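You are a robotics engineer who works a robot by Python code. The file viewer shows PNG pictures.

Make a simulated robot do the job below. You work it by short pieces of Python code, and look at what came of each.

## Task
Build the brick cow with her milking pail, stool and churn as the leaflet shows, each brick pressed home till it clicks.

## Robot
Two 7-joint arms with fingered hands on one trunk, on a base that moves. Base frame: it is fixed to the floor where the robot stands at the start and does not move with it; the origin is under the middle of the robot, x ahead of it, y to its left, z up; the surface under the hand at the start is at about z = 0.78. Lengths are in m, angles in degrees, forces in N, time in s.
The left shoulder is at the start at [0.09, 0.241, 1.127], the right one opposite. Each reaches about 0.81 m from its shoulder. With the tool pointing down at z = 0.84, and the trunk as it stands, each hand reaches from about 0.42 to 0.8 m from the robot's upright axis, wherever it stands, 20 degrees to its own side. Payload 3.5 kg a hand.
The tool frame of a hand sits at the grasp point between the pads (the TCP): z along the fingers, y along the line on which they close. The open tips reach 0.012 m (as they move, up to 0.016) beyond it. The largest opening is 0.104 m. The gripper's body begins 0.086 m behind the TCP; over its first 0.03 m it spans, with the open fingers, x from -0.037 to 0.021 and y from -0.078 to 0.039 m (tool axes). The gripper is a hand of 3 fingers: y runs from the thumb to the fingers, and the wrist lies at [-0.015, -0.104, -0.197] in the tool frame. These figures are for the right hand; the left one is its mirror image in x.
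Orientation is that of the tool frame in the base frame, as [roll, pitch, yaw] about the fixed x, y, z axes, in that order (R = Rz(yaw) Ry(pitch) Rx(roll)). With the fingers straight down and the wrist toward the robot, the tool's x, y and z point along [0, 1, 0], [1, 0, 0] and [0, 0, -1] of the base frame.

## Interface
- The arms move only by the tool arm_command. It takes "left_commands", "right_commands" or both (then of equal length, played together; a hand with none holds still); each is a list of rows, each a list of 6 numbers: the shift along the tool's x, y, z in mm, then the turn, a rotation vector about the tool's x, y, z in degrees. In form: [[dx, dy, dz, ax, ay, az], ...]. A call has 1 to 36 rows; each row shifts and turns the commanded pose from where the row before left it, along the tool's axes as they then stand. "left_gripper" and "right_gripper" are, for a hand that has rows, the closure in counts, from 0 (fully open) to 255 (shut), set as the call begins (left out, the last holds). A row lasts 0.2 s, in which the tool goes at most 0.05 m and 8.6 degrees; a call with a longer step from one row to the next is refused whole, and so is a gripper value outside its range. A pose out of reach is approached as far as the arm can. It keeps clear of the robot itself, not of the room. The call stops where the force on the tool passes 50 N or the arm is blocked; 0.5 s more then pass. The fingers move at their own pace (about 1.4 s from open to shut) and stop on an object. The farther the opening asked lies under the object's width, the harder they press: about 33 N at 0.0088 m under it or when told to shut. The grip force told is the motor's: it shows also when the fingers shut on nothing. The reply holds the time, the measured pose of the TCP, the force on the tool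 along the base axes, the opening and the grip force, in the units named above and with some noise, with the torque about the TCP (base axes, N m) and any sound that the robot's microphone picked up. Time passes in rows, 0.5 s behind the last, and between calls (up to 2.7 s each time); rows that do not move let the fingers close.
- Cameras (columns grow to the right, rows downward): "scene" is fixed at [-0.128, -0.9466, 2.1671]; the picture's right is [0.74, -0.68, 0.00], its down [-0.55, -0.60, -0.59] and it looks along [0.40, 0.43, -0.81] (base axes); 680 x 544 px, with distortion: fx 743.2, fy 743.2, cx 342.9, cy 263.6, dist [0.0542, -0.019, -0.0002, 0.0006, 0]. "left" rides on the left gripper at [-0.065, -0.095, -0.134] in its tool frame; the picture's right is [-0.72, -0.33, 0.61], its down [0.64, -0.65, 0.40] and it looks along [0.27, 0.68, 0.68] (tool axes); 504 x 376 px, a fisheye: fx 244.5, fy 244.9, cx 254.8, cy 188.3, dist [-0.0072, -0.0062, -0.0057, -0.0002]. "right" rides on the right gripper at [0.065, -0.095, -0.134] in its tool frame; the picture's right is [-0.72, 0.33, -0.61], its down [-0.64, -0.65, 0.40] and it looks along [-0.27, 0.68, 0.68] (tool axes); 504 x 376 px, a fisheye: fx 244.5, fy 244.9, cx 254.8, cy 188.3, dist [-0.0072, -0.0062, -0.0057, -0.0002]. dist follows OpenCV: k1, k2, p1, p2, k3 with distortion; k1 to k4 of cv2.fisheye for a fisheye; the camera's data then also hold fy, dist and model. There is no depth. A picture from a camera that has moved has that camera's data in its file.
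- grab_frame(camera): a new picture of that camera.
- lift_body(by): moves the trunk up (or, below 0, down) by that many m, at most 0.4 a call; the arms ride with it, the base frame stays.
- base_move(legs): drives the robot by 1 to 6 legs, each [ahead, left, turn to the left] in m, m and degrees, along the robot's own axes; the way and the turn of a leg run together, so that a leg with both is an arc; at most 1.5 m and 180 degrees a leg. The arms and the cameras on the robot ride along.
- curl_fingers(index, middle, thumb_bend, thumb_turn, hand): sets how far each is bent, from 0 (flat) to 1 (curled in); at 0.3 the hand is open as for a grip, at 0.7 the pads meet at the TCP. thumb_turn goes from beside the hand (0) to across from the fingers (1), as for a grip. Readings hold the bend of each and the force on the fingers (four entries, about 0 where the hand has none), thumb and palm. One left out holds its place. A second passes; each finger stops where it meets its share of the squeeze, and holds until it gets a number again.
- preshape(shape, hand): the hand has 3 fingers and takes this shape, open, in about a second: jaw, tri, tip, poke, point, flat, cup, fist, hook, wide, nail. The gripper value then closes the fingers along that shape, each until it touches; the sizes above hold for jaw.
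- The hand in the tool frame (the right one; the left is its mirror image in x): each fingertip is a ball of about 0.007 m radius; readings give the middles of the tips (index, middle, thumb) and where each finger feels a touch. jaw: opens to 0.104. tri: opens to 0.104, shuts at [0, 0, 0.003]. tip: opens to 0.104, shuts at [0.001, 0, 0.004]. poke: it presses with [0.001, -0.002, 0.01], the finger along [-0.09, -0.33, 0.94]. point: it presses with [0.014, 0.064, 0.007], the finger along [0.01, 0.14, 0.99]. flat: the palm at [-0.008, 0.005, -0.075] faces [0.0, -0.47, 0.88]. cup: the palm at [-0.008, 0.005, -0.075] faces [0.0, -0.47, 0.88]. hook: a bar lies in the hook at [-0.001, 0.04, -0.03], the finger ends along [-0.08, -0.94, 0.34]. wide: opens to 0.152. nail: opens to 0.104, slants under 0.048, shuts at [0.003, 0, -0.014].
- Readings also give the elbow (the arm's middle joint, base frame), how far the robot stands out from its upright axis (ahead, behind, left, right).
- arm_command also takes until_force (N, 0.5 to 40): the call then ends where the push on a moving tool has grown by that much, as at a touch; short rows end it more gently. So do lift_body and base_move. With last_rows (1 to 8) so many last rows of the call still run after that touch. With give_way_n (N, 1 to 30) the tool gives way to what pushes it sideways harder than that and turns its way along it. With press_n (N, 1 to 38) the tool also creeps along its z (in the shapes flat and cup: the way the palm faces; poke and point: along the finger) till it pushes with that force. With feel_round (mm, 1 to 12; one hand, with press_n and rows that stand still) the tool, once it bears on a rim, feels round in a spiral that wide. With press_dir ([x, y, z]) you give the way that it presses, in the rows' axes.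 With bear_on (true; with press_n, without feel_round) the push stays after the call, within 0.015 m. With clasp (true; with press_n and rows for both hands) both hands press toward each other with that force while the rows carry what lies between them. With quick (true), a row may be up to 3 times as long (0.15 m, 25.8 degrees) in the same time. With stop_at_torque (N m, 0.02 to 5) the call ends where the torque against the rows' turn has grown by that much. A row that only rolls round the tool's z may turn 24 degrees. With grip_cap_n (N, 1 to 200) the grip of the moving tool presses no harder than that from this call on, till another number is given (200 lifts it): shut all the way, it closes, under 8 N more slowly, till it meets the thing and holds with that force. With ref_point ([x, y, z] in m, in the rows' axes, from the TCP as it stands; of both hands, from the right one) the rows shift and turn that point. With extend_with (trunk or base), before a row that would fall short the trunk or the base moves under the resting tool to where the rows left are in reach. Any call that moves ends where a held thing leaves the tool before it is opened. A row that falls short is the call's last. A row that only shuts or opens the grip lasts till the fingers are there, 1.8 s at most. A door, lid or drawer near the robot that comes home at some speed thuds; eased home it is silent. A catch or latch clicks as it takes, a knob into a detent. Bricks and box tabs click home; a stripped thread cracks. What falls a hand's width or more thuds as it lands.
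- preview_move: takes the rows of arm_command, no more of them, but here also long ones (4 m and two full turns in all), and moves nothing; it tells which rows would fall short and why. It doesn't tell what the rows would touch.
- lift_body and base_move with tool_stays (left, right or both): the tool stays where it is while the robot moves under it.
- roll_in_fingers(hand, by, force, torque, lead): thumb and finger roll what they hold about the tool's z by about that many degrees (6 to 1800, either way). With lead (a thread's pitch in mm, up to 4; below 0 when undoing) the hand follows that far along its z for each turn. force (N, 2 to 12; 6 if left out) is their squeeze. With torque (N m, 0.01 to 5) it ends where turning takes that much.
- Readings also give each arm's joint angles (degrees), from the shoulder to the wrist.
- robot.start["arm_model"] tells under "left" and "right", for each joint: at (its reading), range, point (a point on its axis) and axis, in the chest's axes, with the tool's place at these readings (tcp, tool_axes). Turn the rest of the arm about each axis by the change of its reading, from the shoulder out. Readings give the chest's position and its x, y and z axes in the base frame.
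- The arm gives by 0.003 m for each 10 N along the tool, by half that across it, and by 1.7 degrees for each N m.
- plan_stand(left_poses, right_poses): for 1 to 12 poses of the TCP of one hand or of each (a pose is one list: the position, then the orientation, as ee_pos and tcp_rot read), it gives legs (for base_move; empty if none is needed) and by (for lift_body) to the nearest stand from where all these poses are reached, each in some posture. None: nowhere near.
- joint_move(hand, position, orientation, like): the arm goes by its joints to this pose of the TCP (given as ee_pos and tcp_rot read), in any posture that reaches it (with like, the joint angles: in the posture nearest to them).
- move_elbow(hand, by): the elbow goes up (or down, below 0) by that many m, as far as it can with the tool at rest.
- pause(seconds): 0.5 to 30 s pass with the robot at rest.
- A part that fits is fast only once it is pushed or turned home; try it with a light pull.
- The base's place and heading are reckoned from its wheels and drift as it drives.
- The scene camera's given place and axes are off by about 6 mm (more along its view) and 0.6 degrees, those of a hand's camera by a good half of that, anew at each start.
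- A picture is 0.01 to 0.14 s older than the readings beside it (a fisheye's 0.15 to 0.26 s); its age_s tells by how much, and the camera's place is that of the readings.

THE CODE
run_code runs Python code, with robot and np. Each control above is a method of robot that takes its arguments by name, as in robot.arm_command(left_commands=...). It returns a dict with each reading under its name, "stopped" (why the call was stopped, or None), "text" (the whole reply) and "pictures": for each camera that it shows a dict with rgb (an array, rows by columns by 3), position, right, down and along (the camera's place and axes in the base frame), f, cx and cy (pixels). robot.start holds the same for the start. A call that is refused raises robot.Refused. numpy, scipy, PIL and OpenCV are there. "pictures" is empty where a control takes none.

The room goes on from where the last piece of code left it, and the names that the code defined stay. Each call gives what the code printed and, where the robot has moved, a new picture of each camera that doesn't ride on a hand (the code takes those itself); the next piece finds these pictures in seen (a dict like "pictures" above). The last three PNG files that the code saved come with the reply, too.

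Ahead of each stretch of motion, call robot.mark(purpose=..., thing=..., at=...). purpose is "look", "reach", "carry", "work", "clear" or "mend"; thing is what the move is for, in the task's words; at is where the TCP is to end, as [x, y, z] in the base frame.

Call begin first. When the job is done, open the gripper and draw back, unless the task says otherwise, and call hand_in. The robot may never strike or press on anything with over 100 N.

Request:
begin()

```text
The code runs in /workdir/runs/start0.
clock: 0.0
left_ee_pos: [0.5206, 0.0563, 1.1875]
left_tcp_rot: [-180.0, 0.0, 90.0]
left_contact_force: [-0.1, -0.6, 0.0]
left_wrist_torque: [-0.01, -0.02, 0.01]
left_gripper_width: 0.1038
left_gripper_force: 0.1
left_shape: jaw
left_bend: [0.3, 0.3, 0.3, 0.97]
left_finger forces: [0.0, 0.0, 0.1, 0.1, 0.0, 0.0]
left_fingertips: [[-0.0059, 0.0587, 0.003], [0.0111, 0.0589, 0.0038], [0.0005, -0.0584, 0.0021]]
left_joint angles: [116.0, 14.5, -57.3, 90.8, 66.5, -115.2, 64.8]
left_elbow: [0.3729, 0.2941, 1.2183]
right_ee_pos: [0.3888, -0.3002, 1.0465]
right_tcp_rot: [-180.0, 0.0, 90.0]
right_contact_force: [-0.4, 0.4, -0.7]
right_wrist_torque: [0.0, 0.02, 0.0]
right_gripper_width: 0.1036
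right_gripper_force: 0.1
right_shape: jaw
right_bend: [0.3, 0.3, 0.3, 0.97]
right_finger forces: [0.0, 0.1, 0.0, 0.0, 0.0, 0.1]
right_fingertips: [[0.0061, 0.0578, 0.0028], [-0.0111, 0.0594, 0.0041], [0.0003, -0.0587, 0.0015]]
right_joint angles: [58.4, 62.5, -5.9, 143.0, 77.0, -114.4, 54.1]
right_elbow: [0.2141, -0.5084, 1.0556]
trunk travel left (down, up): [-0.225, 0.529]
robot x, y, heading: [-0.0012, 0.0006, 0.1]
stands out: [0.596, 0.24, 0.364, 0.583]
chest position: [0.0695, -0.0005, 1.1307]
chest axes: [[0.9807, 0.0, -0.1953], [0.0, 1.0, 0.0], [0.1953, 0.0, 0.9807]]
at 0 s; pictures: scene
```

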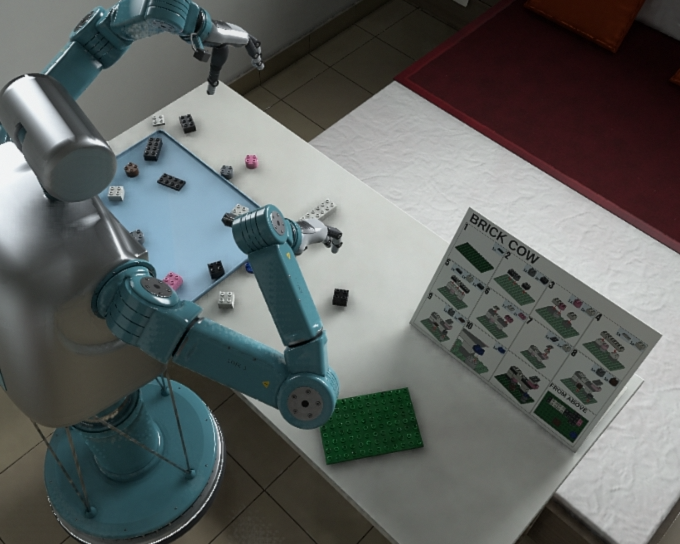

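```python
import os, json
from PIL import Image
import cv2
print(robot.start.keys())
print(robot.start['arm_model'])
print([m for m in dir(robot) if not m.startswith('_')])
fr={}
for c in ['scene','left','right']:
    r=robot.grab_frame(camera=c)
    p=r['pictures'][c]
    fr[c]=p
    print(c,{k:v for k,v in p.items() if k!='rgb'})
    im=Image.fromarray(p['rgb'])
    im.resize((im.width*2,im.height*2),Image.LANCZOS).save(f'{c}0.png')
print(r['text'])
```

```text
dict_keys(['stopped', 'text', 'clock', 'left_ee_pos', 'left_tcp_rot', 'left_contact_force', 'left_wrist_torque', 'left_gripper_width', 'left_gripper_force', 'left_shape', 'left_bend', 'left_finger forces', 'left_fingertips', 'left_joint angles', 'left_elbow', 'right_ee_pos', 'right_tcp_rot', 'right_contact_force', 'right_wrist_torque', 'right_gripper_width', 'right_gripper_force', 'right_shape', 'right_bend', 'right_finger forces', 'right_fingertips', 'right_joint angles', 'right_elbow', 'trunk travel left (down, up)', 'robot x, y, heading', 'stands out', 'chest position', 'chest axes', 'pictures', 'arm_model'])
{'left': {'at': [115.97, 14.45, -57.3, 90.84, 66.46, -115.17, 64.76], 'range': [[-66.0, 170.0], [-23.0, 147.0], [-147.0, 147.0], [2.0, 144.0], [-164.0, 164.0], [-115.0, 115.0], [-172.0, 172.0]], 'point': [[0.02, 0.1735, 0.0], [0.02, 0.2405, 0.0], [0.0988, 0.2631, 0.0384], [0.2812, 0.2924, 0.1445], [0.3008, 0.2263, 0.2078], [0.2893, 0.0714, 0.316], [0.3304, 0.0714, 0.2794]], 'axis': [[0.0, -1.0, 0.0], [-0.4379, 0.0, 0.899], [-0.8706, -0.2496, -0.424], [0.4897, -0.5232, -0.6974], [0.0605, 0.8184, -0.5715], [-0.6018, -0.4269, -0.675], [-0.7465, 0.0002, 0.6654]], 'slides': [False, False, False, False, False, False, False], 'tcp': [0.4304, 0.0562, 0.143], 'tool_axes': [[-0.0003, 1.0, -0.0005], [0.9807, 0.0004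, 0.1957], [0.1957, -0.0005, -0.9807]]}, 'right': {'at': [58.41, 62.53, -5.95, 143.02, 76.96, -114.43, 54.07], 'range': [[-66.0, 170.0], [-23.0, 147.0], [-147.0, 147.0], [2.0, 144.0], [-164.0, 164.0], [-115.0, 115.0], [-172.0, 172.0]], 'point': [[0.02, -0.1735, 0.0], [0.02, -0.2405, 0.0], [0.0556, -0.3208, -0.0219], [0.1557, -0.5067, -0.0499], [0.1804, -0.4553, 0.0243], [0.1893, -0.3157, 0.1518], [0.2303, -0.3157, 0.1152]], 'axis': [[0.0, -1.0, 0.0], [-0.5238, 0.0, -0.8518], [0.3929, -0.8873, -0.2416], [-0.6974, -0.4588, 0.5505], [0.0467, 0.7375, 0.6737], [0.5394, -0.5863, 0.6044], [0.7462, 0.0001, -0.6658]], 'slides': [False, False, False, False, False, False, False], 'tcp': [0.3302, -0.3006, -0.0213], 'tool_axes': [[-0.0005, 1.0, -0.0004], [0.9808, 0.0005, 0.1953], [0.1953, -0.0003, -0.9808]]}}
['Refused', 'start']
scene {'position': array([-0.128 , -0.9466,  2.1671]), 'right': array([ 0.7357, -0.6773,  0.    ]), 'down': array([-0.5482, -0.5955, -0.5872]), 'along': array([ 0.3978,  0.432 , -0.8094]), 'f': 743.2, 'cx': 342.9, 'cy': 263.6, 'fy': 743.2, 'dist': array([ 0.0542, -0.019 , -0.0002,  0.0006,  0.    ]), 'model': 'radial', 'age_s': 0.017}
left {'position': array([ 0.4256, -0.0081,  1.3204]), 'right': array([-0.3254, -0.7202, -0.6127]), 'down': array([-0.6524,  0.6401, -0.4058]), 'along': array([ 0.6845,  0.2677, -0.6781]), 'f': 244.5, 'cx': 254.8, 'cy': 188.3, 'fy': 244.9, 'dist': array([-0.0072, -0.0062, -0.0057, -0.0002]), 'model': 'fisheye', 'age_s': 0.214}
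right {'position': array([ 0.2945, -0.236 ,  1.1793]), 'right': array([ 0.3271, -0.7194,  0.6127]), 'down': array([-0.6534, -0.6406, -0.4034]), 'along': array([ 0.6827, -0.2685, -0.6796]), 'f': 244.5, 'cx': 254.8, 'cy': 188.3, 'fy': 244.9, 'dist': array([-0.0072, -0.0062, -0.0057, -0.0002]), 'model': 'fisheye', 'age_s': 0.193}
taken
at 0 s; pictures: scene0.png, left0.png, right0.png
```

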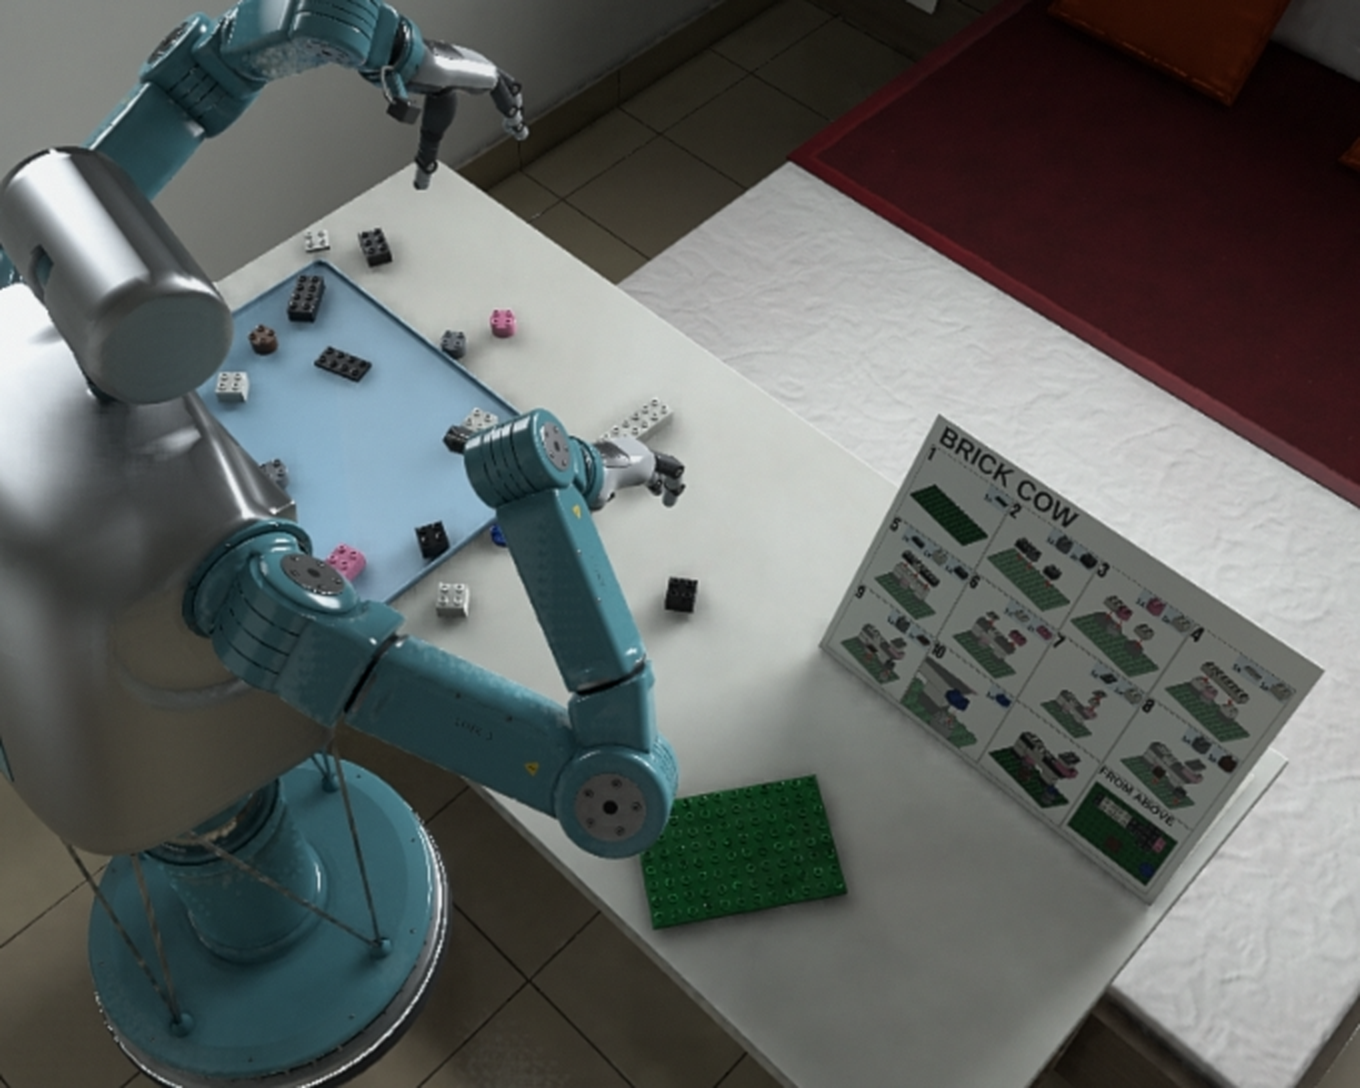

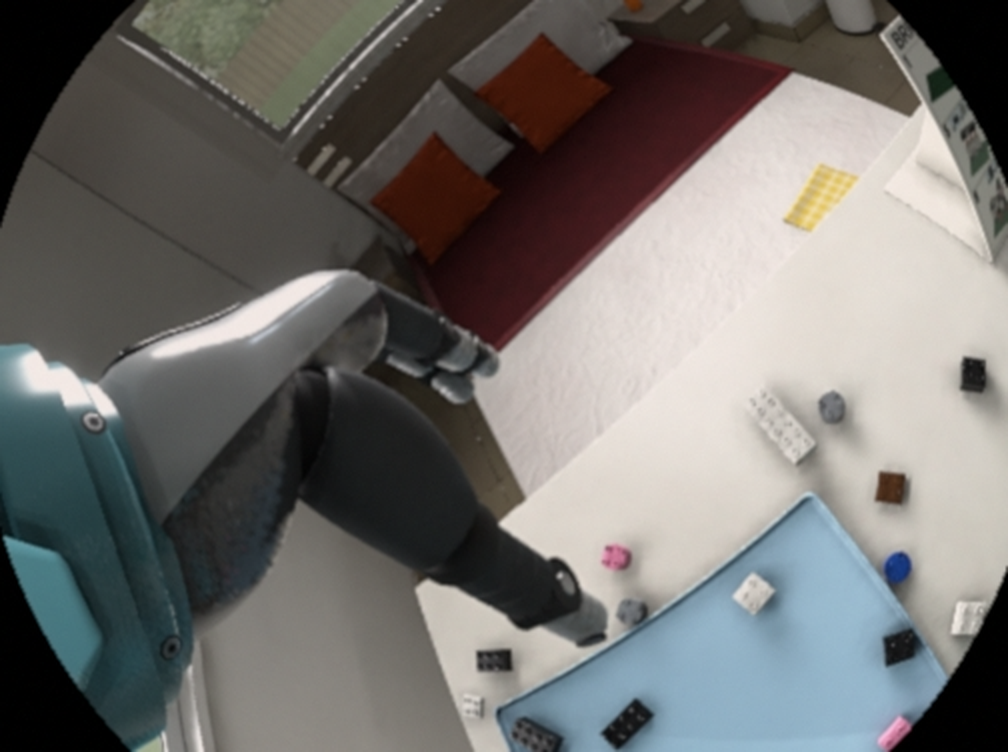

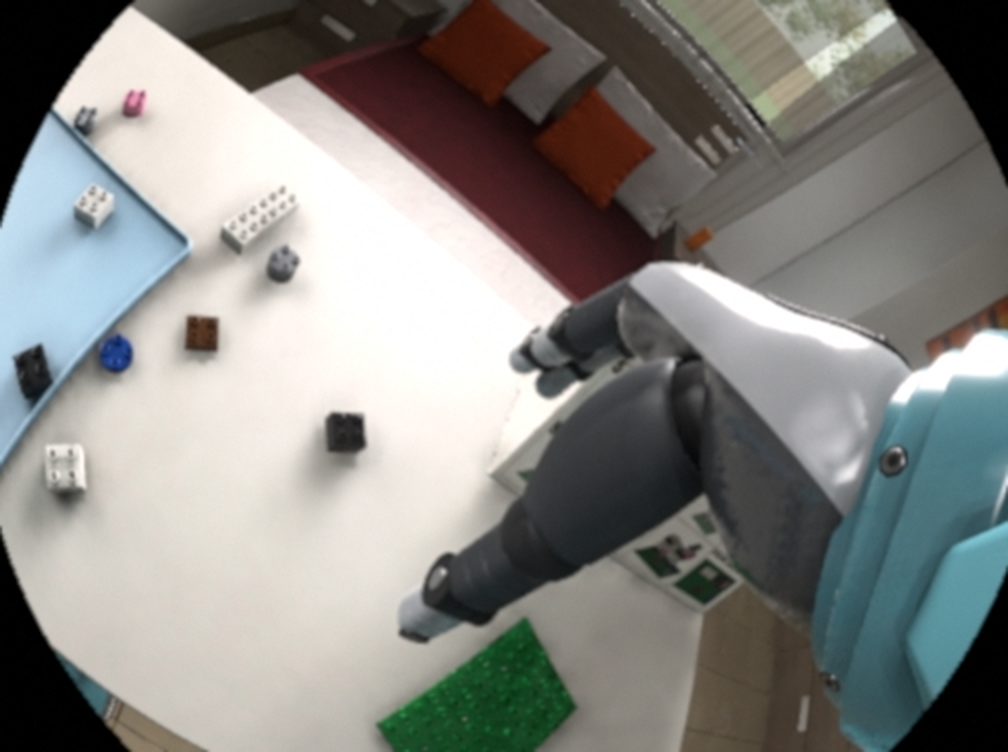

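```python
from scipy.spatial.transform import Rotation as Rot
def K_of(p): return np.array([[p['f'],0,p['cx']],[0,p.get('fy',p['f']),p['cy']],[0,0,1.]])
def Rc(p):
    R=np.array([p['right'],p['down'],p['along']],float)
    u,s,vt=np.linalg.svd(R); return u@vt
def proj(p,X):
    X=np.atleast_2d(np.array(X,float)); Xc=(X-p['position'])@Rc(p).T
    if p['model']=='fisheye':
        r=np.hypot(Xc[:,0],Xc[:,1]); th=np.arctan2(r,Xc[:,2]); k=p['dist']
        td=th*(1+k[0]*th**2+k[1]*th**4+k[2]*th**6+k[3]*th**8)
        s=td/np.maximum(r,1e-12)
        return np.c_[p['f']*Xc[:,0]*s+p['cx'],p['fy']*Xc[:,1]*s+p['cy']]
    x=Xc[:,0]/Xc[:,2]; y=Xc[:,1]/Xc[:,2]; k1,k2,p1,p2,k3=p['dist']; r2=x*x+y*y
    d=1+k1*r2+k2*r2**2+k3*r2**3
    xd=x*d+2*p1*x*y+p2*(r2+2*x*x); yd=y*d+p1*(r2+2*y*y)+2*p2*x*y
    return np.c_[p['f']*xd+p['cx'],p['fy']*yd+p['cy']]
def ray(p,uv):
    uv=np.atleast_2d(np.array(uv,float))
    if p['model']=='fisheye':
        x=(uv[:,0]-p['cx'])/p['f']; y=(uv[:,1]-p['cy'])/p['fy']; td=np.hypot(x,y); th=td.copy(); k=p['dist']
        for i in range(20):
            f=th*(1+k[0]*th**2+k[1]*th**4+k[2]*th**6+k[3]*th**8)-td
            df=1+3*k[0]*th**2+5*k[1]*th**4+7*k[2]*th**6+9*k[3]*th**8
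            th-=f/df
        s=np.sin(th)/np.maximum(td,1e-12)
        d=np.c_[x*s,y*s,np.cos(th)]
    else:
        n=cv2.undistortPoints(uv.reshape(-1,1,2),K_of(p),np.array(p['dist'])).reshape(-1,2)
        d=np.c_[n,np.ones(len(n))]; d/=np.linalg.norm(d,axis=1)[:,None]
    return d@Rc(p)
def onz(p,uv,z):
    d=ray(p,uv); t=(z-p['position'][2])/d[:,2]
    return p['position']+d*t[:,None]
def avg(cam,n=8):
    ps=[robot.grab_frame(camera=cam)['pictures'][cam] for i in range(n)]
    p=dict(ps[-1]); p['rgb']=np.mean([q['rgb'].astype(np.float32) for q in ps],0)
    for k in ['position','right','down','along']: p[k]=np.mean([q[k] for q in ps],0)
    return p
def save(a,name,scale=1,gain=1,gamma=1):
    a=np.clip(a.astype(np.float32)*gain,0,255)
    if gamma!=1: a=255*(a/255)**gamma
    if scale!=1: a=cv2.resize(a,None,fx=scale,fy=scale,interpolation=cv2.INTER_CUBIC)
    Image.fromarray(np.clip(a,0,255).astype(np.uint8)).save(name)
S0=avg('scene',16)
a=robot.grab_frame(camera='scene')['pictures']['scene']['rgb'].astype(float)
print(np.std(a-S0['rgb']))
src=np.float32([[939,414],[1324,670],[1148,902],[820,647]])/2-0.25
W,H=1400,1100
M=cv2.getPerspectiveTransform(src,np.float32([[0,0],[W,0],[W,H],[0,H]]))
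w=cv2.warpPerspective(S0['rgb'],M,(W,H),flags=cv2.INTER_LANCZOS4)
save(w,'leaf.png',gain=2)
print(onz(S0,src[2:],0.78))
print(onz(S0,np.array([[653,928],[847,893],[815,775],[440,160],[1287,763],[320,262],[681,595]])/2,0.78))
print(robot.grab_frame(camera='scene')['text'])
```

```text
0.7883822594984091
[[ 0.57912969 -0.83824235  0.78      ]
 [ 0.55203799 -0.42287878  0.78      ]]
[[ 0.2079814  -0.53508174  0.78      ]
 [ 0.37075237 -0.63690338  0.78      ]
 [ 0.43830567 -0.52735905  0.78      ]
 [ 0.7301585   0.49259744  0.78      ]
 [ 0.8045734  -0.84319762  0.78      ]
 [ 0.49134776  0.4377127   0.78      ]
 [ 0.48639405 -0.27140297  0.78      ]]
taken
at 0 s; pictures: leaf.png
```

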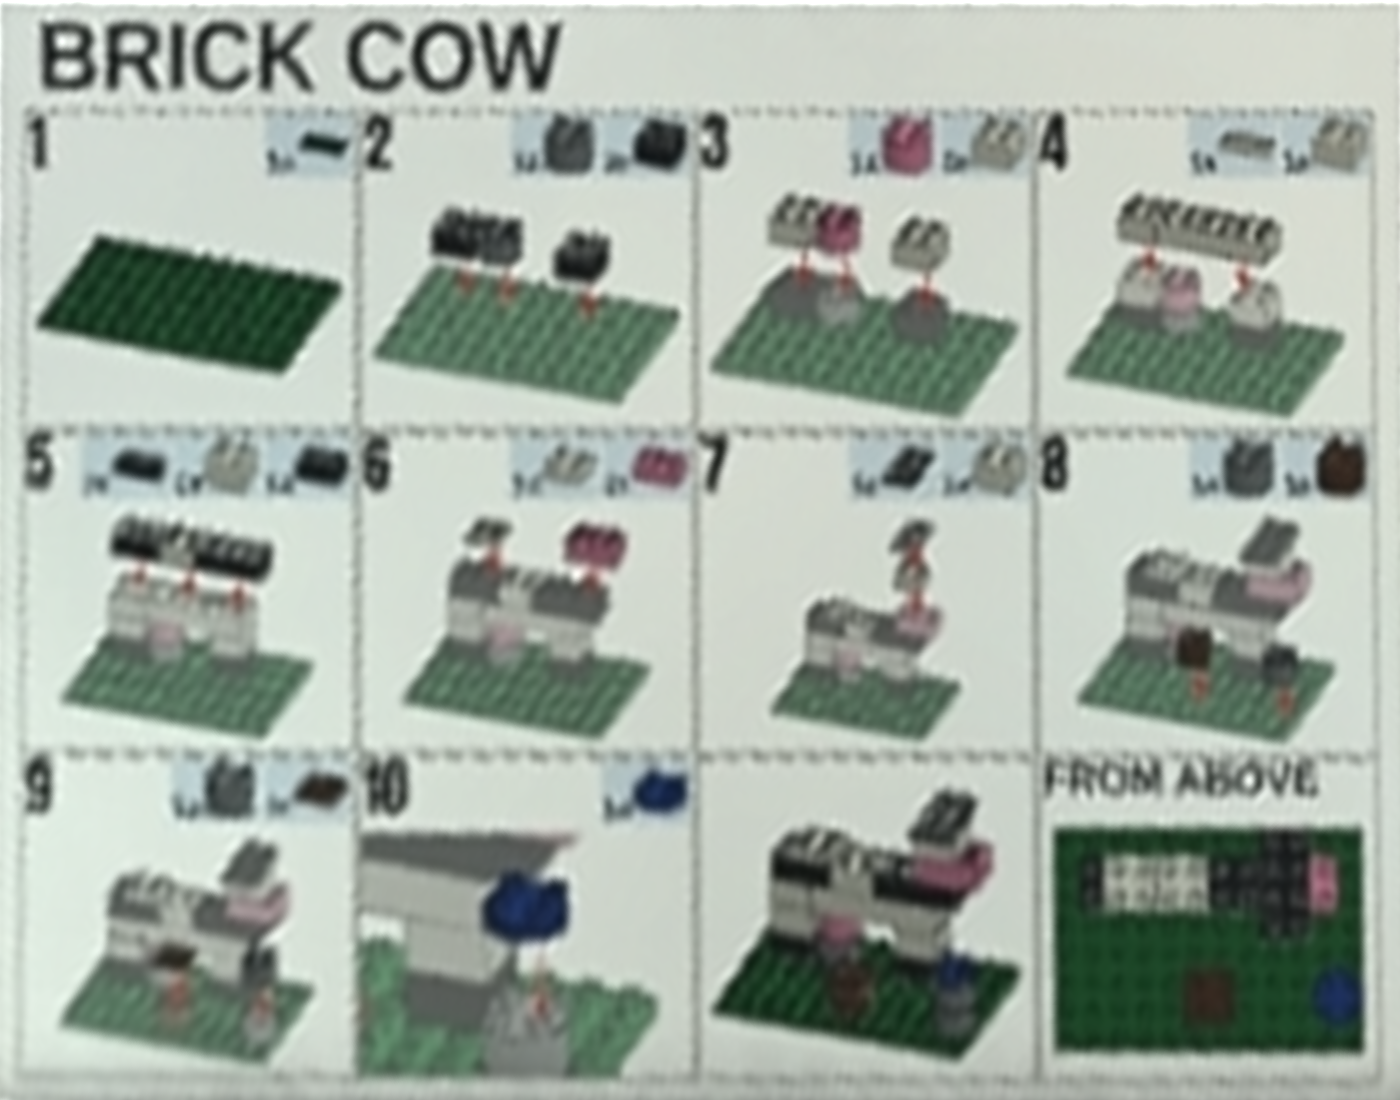

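```python
def ortho(p,xr,yr,z,res,grid=None):
    xs=np.arange(xr[1],xr[0],-res); ys=np.arange(yr[1],yr[0],-res)
    Y,X=np.meshgrid(ys,xs)
    P=np.c_[X.ravel(),Y.ravel(),np.full(X.size,z)]
    uv=proj(p,P).astype(np.float32).reshape(X.shape+(2,))
    im=cv2.remap(p['rgb'].astype(np.float32),uv[...,0],uv[...,1],cv2.INTER_CUBIC)
    im=np.clip(im,0,255)
    if grid:
        im=np.ascontiguousarray(im.astype(np.uint8))
        for x in np.arange(np.ceil(xr[0]/grid)*grid,xr[1],grid):
            r=int(round((xr[1]-x)/res)); cv2.line(im,(0,r),(12,r),(255,255,0),1); cv2.putText(im,f'{x:.2f}',(14,r+4),0,0.4,(255,0,0),1)
            for y in np.arange(np.ceil(yr[0]/grid)*grid,yr[1],grid):
                c=int(round((yr[1]-y)/res)); cv2.circle(im,(c,r),1,(255,0,0),-1)
        for y in np.arange(np.ceil(yr[0]/grid)*grid,yr[1],grid):
            c=int(round((yr[1]-y)/res)); cv2.line(im,(c,0),(c,12),(255,255,0),1); cv2.putText(im,f'{y:.2f}',(c-15,24),0,0.4,(255,0,0),1)
    return im
L0=avg('left',8); R0=avg('right',8)
save(ortho(S0,(0.05,0.9),(-0.95,0.65),0.795,0.001,0.1),'o_s.png',gamma=0.8)
save(ortho(L0,(0.05,0.9),(-0.95,0.65),0.795,0.001,0.1),'o_l.png')
save(ortho(R0,(0.05,0.9),(-0.95,0.65),0.795,0.001,0.1),'o_r.png')
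```

```text
at 0 s; pictures: o_s.png, o_l.png, o_r.png
```

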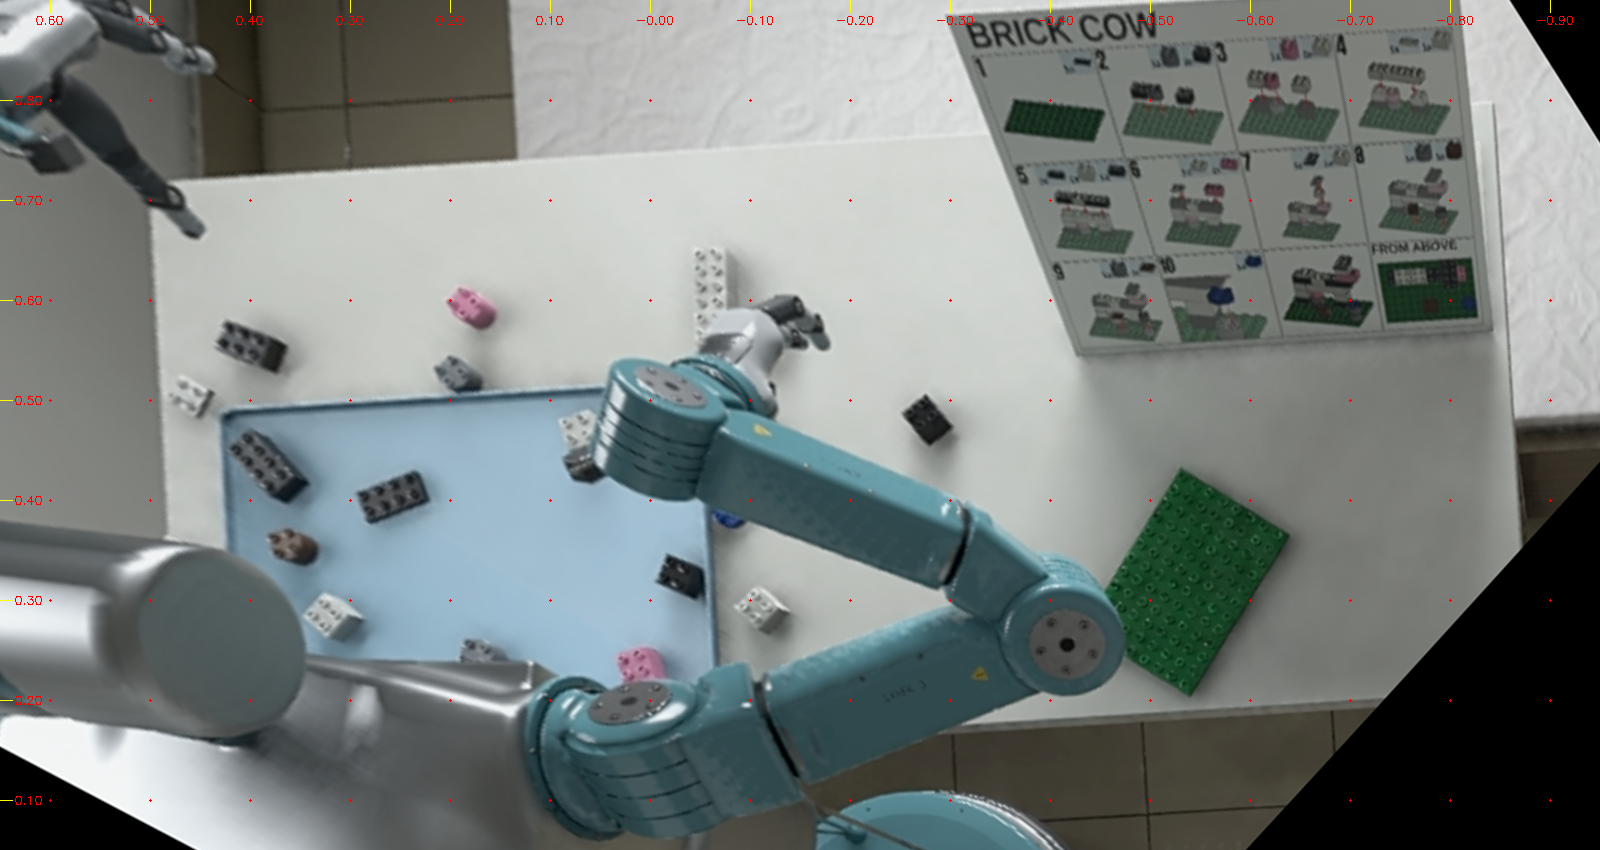

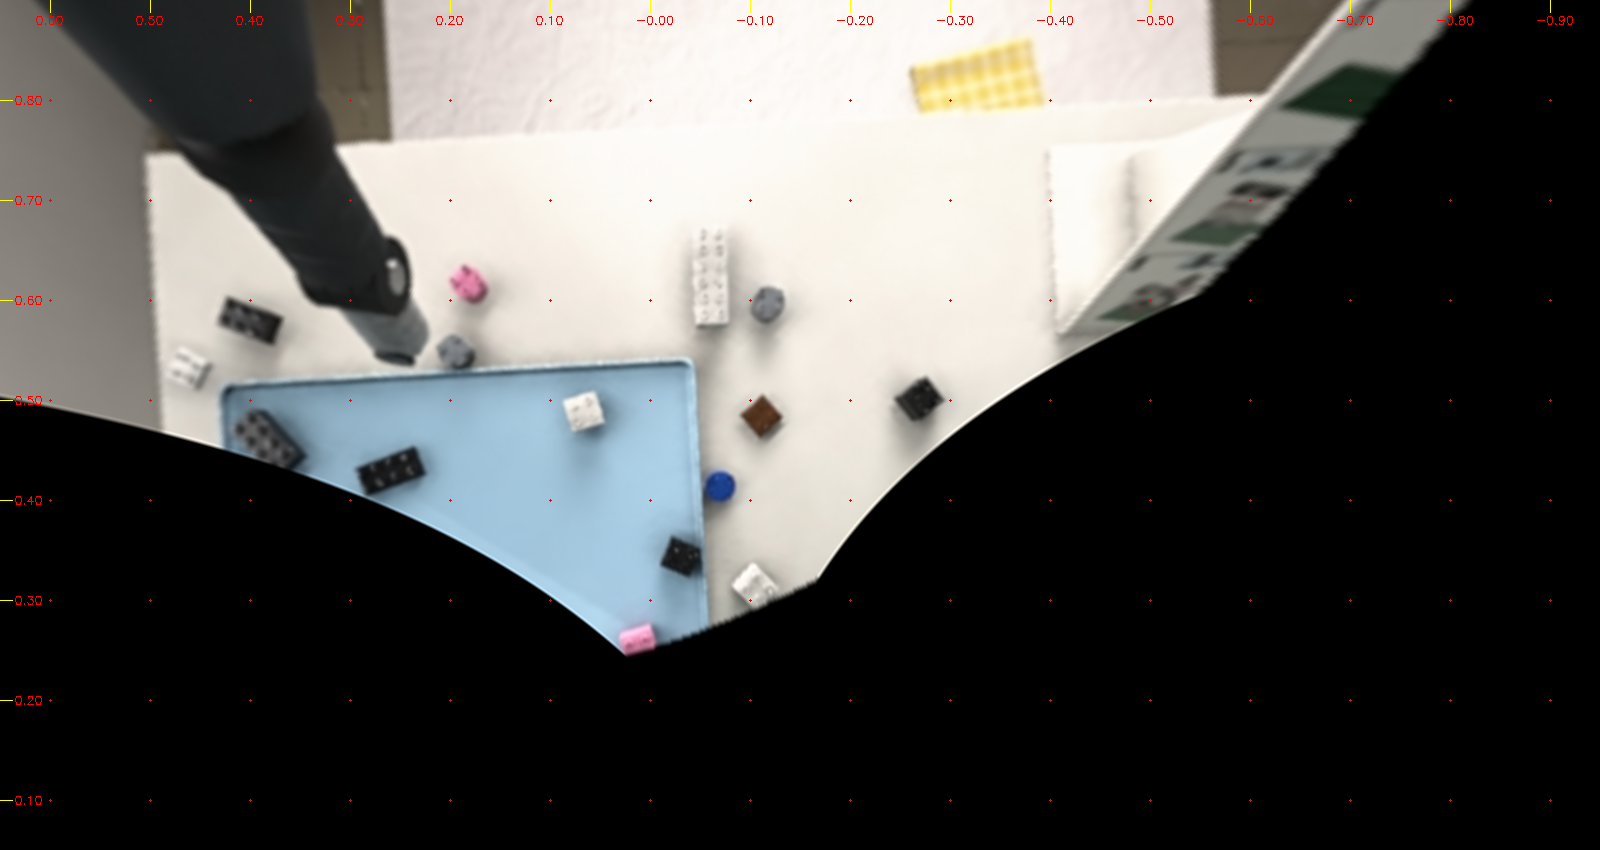

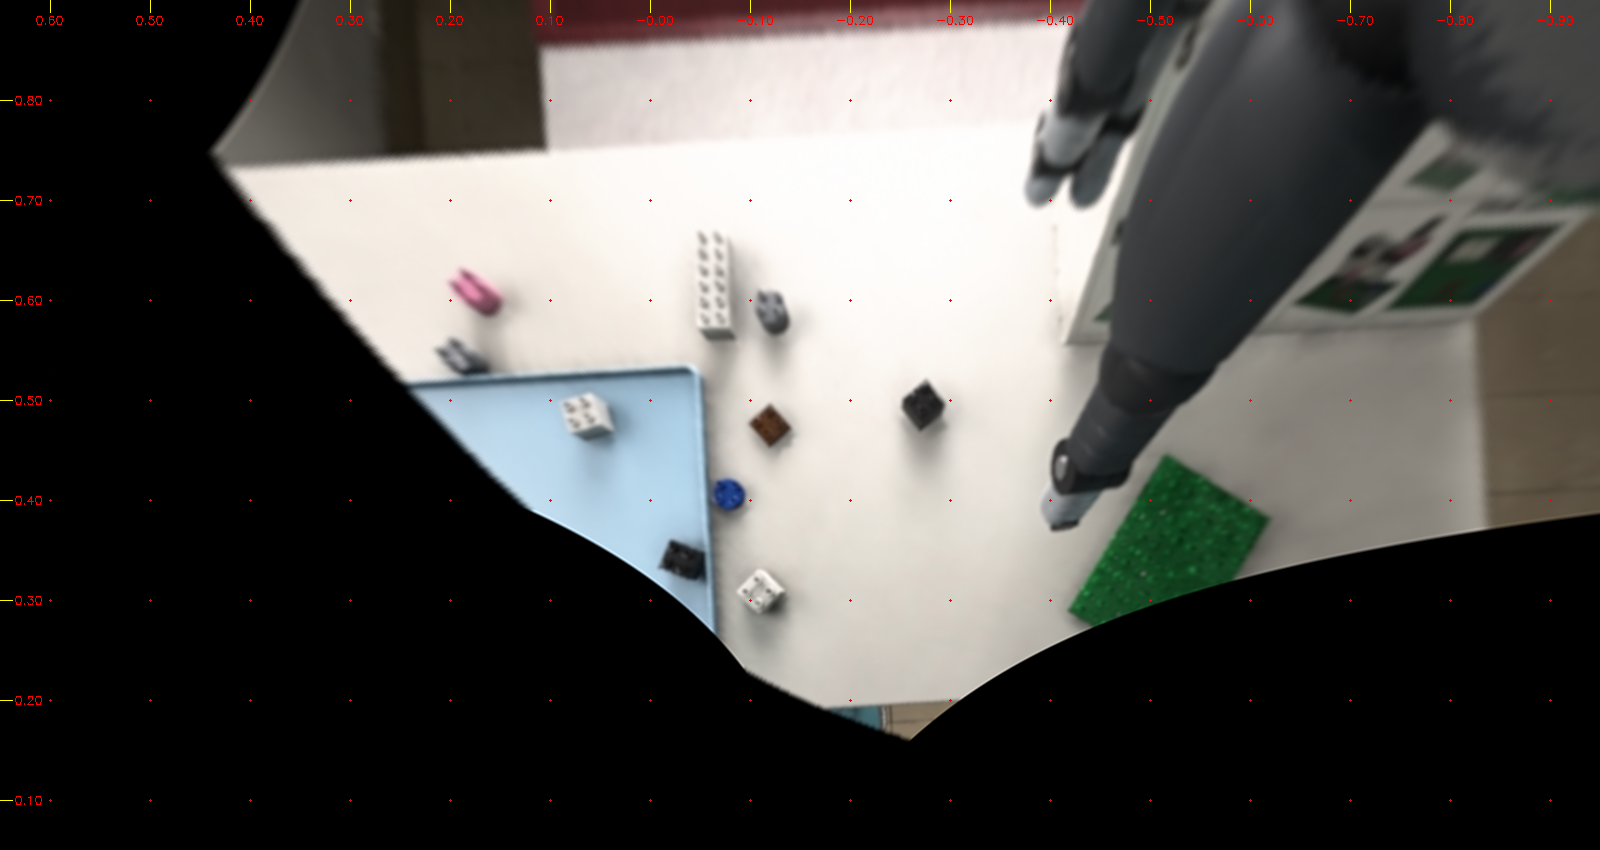

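```python
import time
print(os.cpu_count())
AM=robot.start['arm_model']
def rodr(a,t):
    a=np.array(a,float); a/=np.linalg.norm(a); K=np.array([[0,-a[2],a[1]],[a[2],0,-a[0]],[-a[1],a[0],0]])
    return np.eye(3)+np.sin(t)*K+(1-np.cos(t))*K@K
def fk(h,q):
    m=AM[h]; R=np.eye(3); t=np.zeros(3); pts=[];axs=[]
    for i in range(7):
        p=np.array(m['point'][i]); a=np.array(m['axis'][i])
        pts.append(R@p+t); axs.append(R@a)
        Ri=rodr(a,np.radians(q[i]-m['at'][i])); ti=p-Ri@p
        t=R@ti+t; R=R@Ri
    return R@np.array(m['tcp'])+t, R@np.array(m['tool_axes']).T, np.array(pts), np.array(axs)
print(fk('right',AM['right']['at'])[:2])
print(fk('right',[0]*7))
def Rdown(phi): # tool y along heading phi (deg), fingers down
    return Rot.from_euler('xyz',[180,0,90+phi],degrees=True).as_matrix()
def pose6(p,phi): return [float(x) for x in p]+[180.,0.,float(90+phi)]
for name,ps in [('plate58',[pose6([0.33,-0.53,0.81],58)]),('plate-122',[pose6([0.33,-0.53,0.81],-122)]),('plate-32',[pose6([0.33,-0.53,0.81],-32)]),
                ('blk',[pose6([0.34,-0.03,0.80],70),pose6([0.33,-0.53,0.81],58)]),
                ('pink',[pose6([0.61,0.18,0.80],50),pose6([0.33,-0.53,0.81],58)]),
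                ('far',[pose6([0.57,0.40,0.80],50),pose6([0.33,-0.53,0.81],58)])]:
    try:
        r=robot.plan_stand(right_poses=ps); print(name,r['text'] if r else r)
    except Exception as e: print(name,e)
```

```text
2
(array([ 0.3302, -0.3006, -0.0213]), array([[-5.000e-04,  9.808e-01,  1.953e-01],
       [ 1.000e+00,  5.000e-04, -3.000e-04],
       [-4.000e-04,  1.953e-01, -9.808e-01]]))
(array([-0.01546894, -0.2254359 , -0.80026197]), array([[ 1.00848026e-04,  7.98657846e-01, -6.01877636e-01],
       [ 1.00000020e+00, -1.27393364e-04,  8.41225989e-05],
       [ 3.60034645e-05, -6.01877570e-01, -7.98657702e-01]]), array([[ 0.02      , -0.1735    ,  0.        ],
       [ 0.02      , -0.2405    ,  0.        ],
       [ 0.01999486, -0.24045683, -0.09052656],
       [ 0.04873206, -0.24052045, -0.30156445],
       [ 0.01996091, -0.24055652, -0.39061449],
       [ 0.01989157, -0.24055908, -0.57988576],
       [ 0.01987485, -0.24055007, -0.63484538]]), array([[ 0.00000000e+00, -1.00000000e+00,  0.00000000e+00],
       [-9.99964839e-01,  0.00000000e+00, -2.20998139e-05],
       [ 2.82412738e-05, -6.23730771e-05, -1.00002113e+00],
       [-3.48688759e-05, -9.99957223e-01, -2.16101192e-05],
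       [-4.61091632e-05,  8.33448472e-05, -9.99979410e-01],
       [-1.19498005e-04, -9.99999696e-01, -6.13505751e-05],
       [-8.34123525e-05,  2.92337443e-05, -1.00005204e+00]]))
plate58 legs: []
by: 0.0
plate-122 legs: []
by: 0.0
plate-32 legs: []
by: 0.0
blk legs: []
by: 0.0
pink legs: [[0.075, 0.0, 0.0], [0.0, 0.0, 15.0]]
by: 0.0
far legs: [[0.075, 0.0, 0.0], [0.0, 0.0, 30.0]]
by: 0.0
at 0 s; pictures: scene
```

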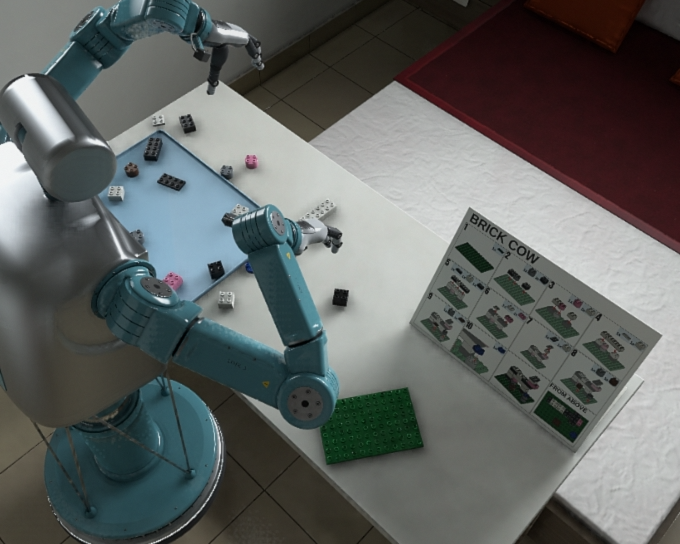

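```python
S0=avg('scene',24)
def rl(im,sig,n):
    im=np.maximum(im,1); e=im.copy()
    for i in range(n):
        b=cv2.GaussianBlur(e,(0,0),sig); e*=cv2.GaussianBlur(im/np.maximum(b,1e-3),(0,0),sig)
    return e
d=rl(S0['rgb'].astype(np.float32),0.6,6)
def panel(img,x0,y0,x1,y1,s):
    A=np.array([[s,0,-x0*s],[0,s,-y0*s],[0,0,1]])
    return cv2.warpPerspective(img,A@M,(int((x1-x0)*s),int((y1-y0)*s)),flags=cv2.INTER_LANCZOS4)
save(np.hstack([panel(d,1035,110,1375,430,2.2),panel(d,20,430,360,750,2.2)]),'p45.png',gain=2)
save(S0['rgb'][290:380,570:670],'raw4.png',scale=10,gain=2)
# leaflet plane from 4 corners
from scipy.optimize import least_squares
def lf(x):
    o=x[:3]; yaw,tilt,w,hh=x[3:7]
    ex=np.array([np.sin(yaw),-np.cos(yaw),0]); n=np.array([np.cos(yaw),np.sin(yaw),0]); ey=np.sin(tilt)*n+np.cos(tilt)*np.array([0,0,1.])
    return np.array([o+hh*ey,o+hh*ey+w*ex,o+w*ex,o])
s=least_squares(lambda x:np.r_[(proj(S0,lf(x))-src).ravel(),1000*(x[2]-0.782)],[0.55,-0.42,0.78,0.06,0.4,0.42,0.33])
print(s.x,s.cost); LEAF=lf(s.x); print(LEAF)
```

```text
[ 0.55198378 -0.42308163  0.782       0.06101792  0.52129057  0.41783588
  0.30117523] 0.9799067016608304
[[ 0.70168983 -0.41393553  1.04317229]
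 [ 0.72716949 -0.83099381  1.04317229]
 [ 0.57746343 -0.84013991  0.782     ]
 [ 0.55198378 -0.42308163  0.782     ]]
at 0 s; pictures: p45.png, raw4.png
```

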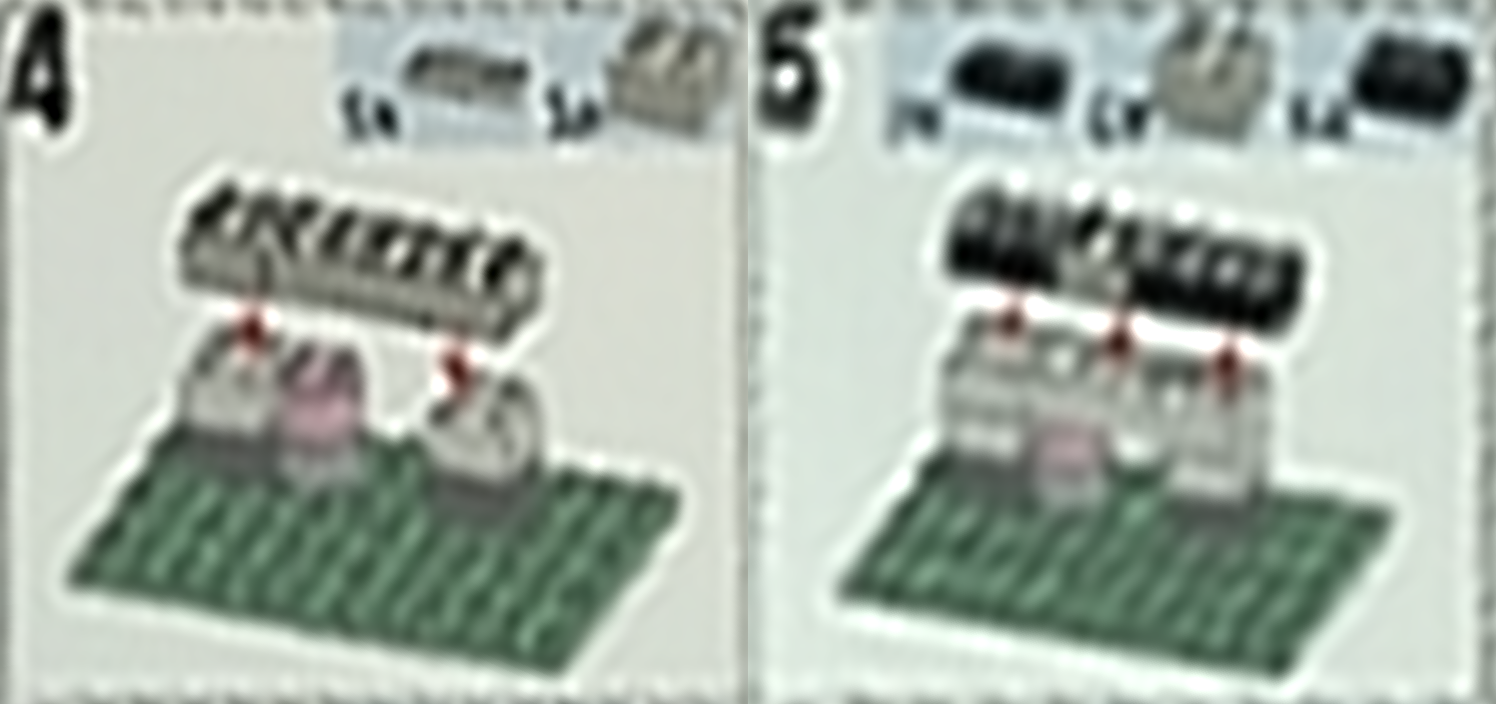

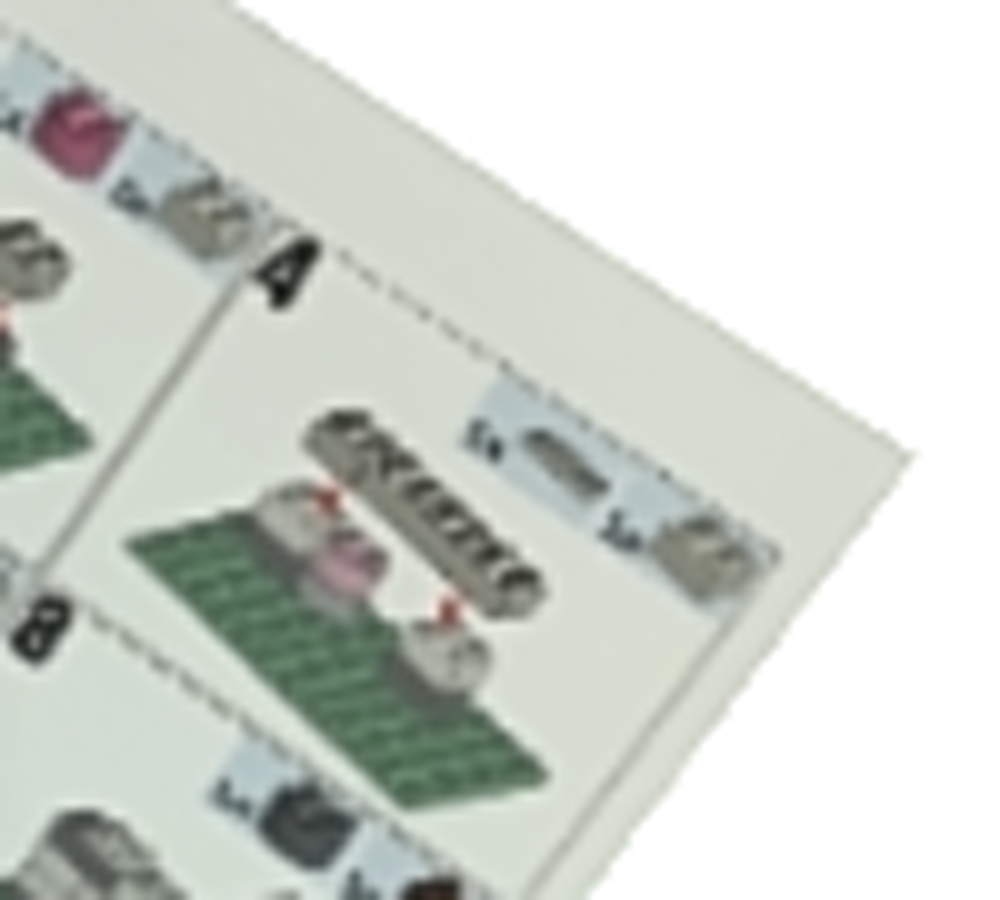

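```python
P=lambda c,r: panel(d,20+338.5*c,110+321*r,20+338.5*(c+1),110+321*(r+1),1.9)[:608,:640]
save(np.vstack([np.hstack([P(1,0),P(2,0)]),np.hstack([P(1,1),P(2,1)])]),'pa.png',gain=2,gamma=0.85)
save(np.vstack([np.hstack([P(3,1),P(0,2)]),np.hstack([P(1,2),P(2,2)])]),'pb.png',gain=2,gamma=0.85)
t=panel(d,1040,800,1375,1070,4)
t=np.ascontiguousarray(255*(np.clip(t*2.2,0,255)/255)**0.7)
for i in range(13):
    x=int((1053+i*310/12-1040)*4); cv2.line(t,(x,60),(x,100),(255,0,0),1); cv2.line(t,(x,1020),(x,1060),(255,0,0),1)
    for j in range(9):
        y=int((827+j*226/8-800)*4); cv2.circle(t,(x,y),2,(255,255,0),-1)
save(t,'pc.png')
```

```text
at 0 s; pictures: pa.png, pb.png, pc.png
```

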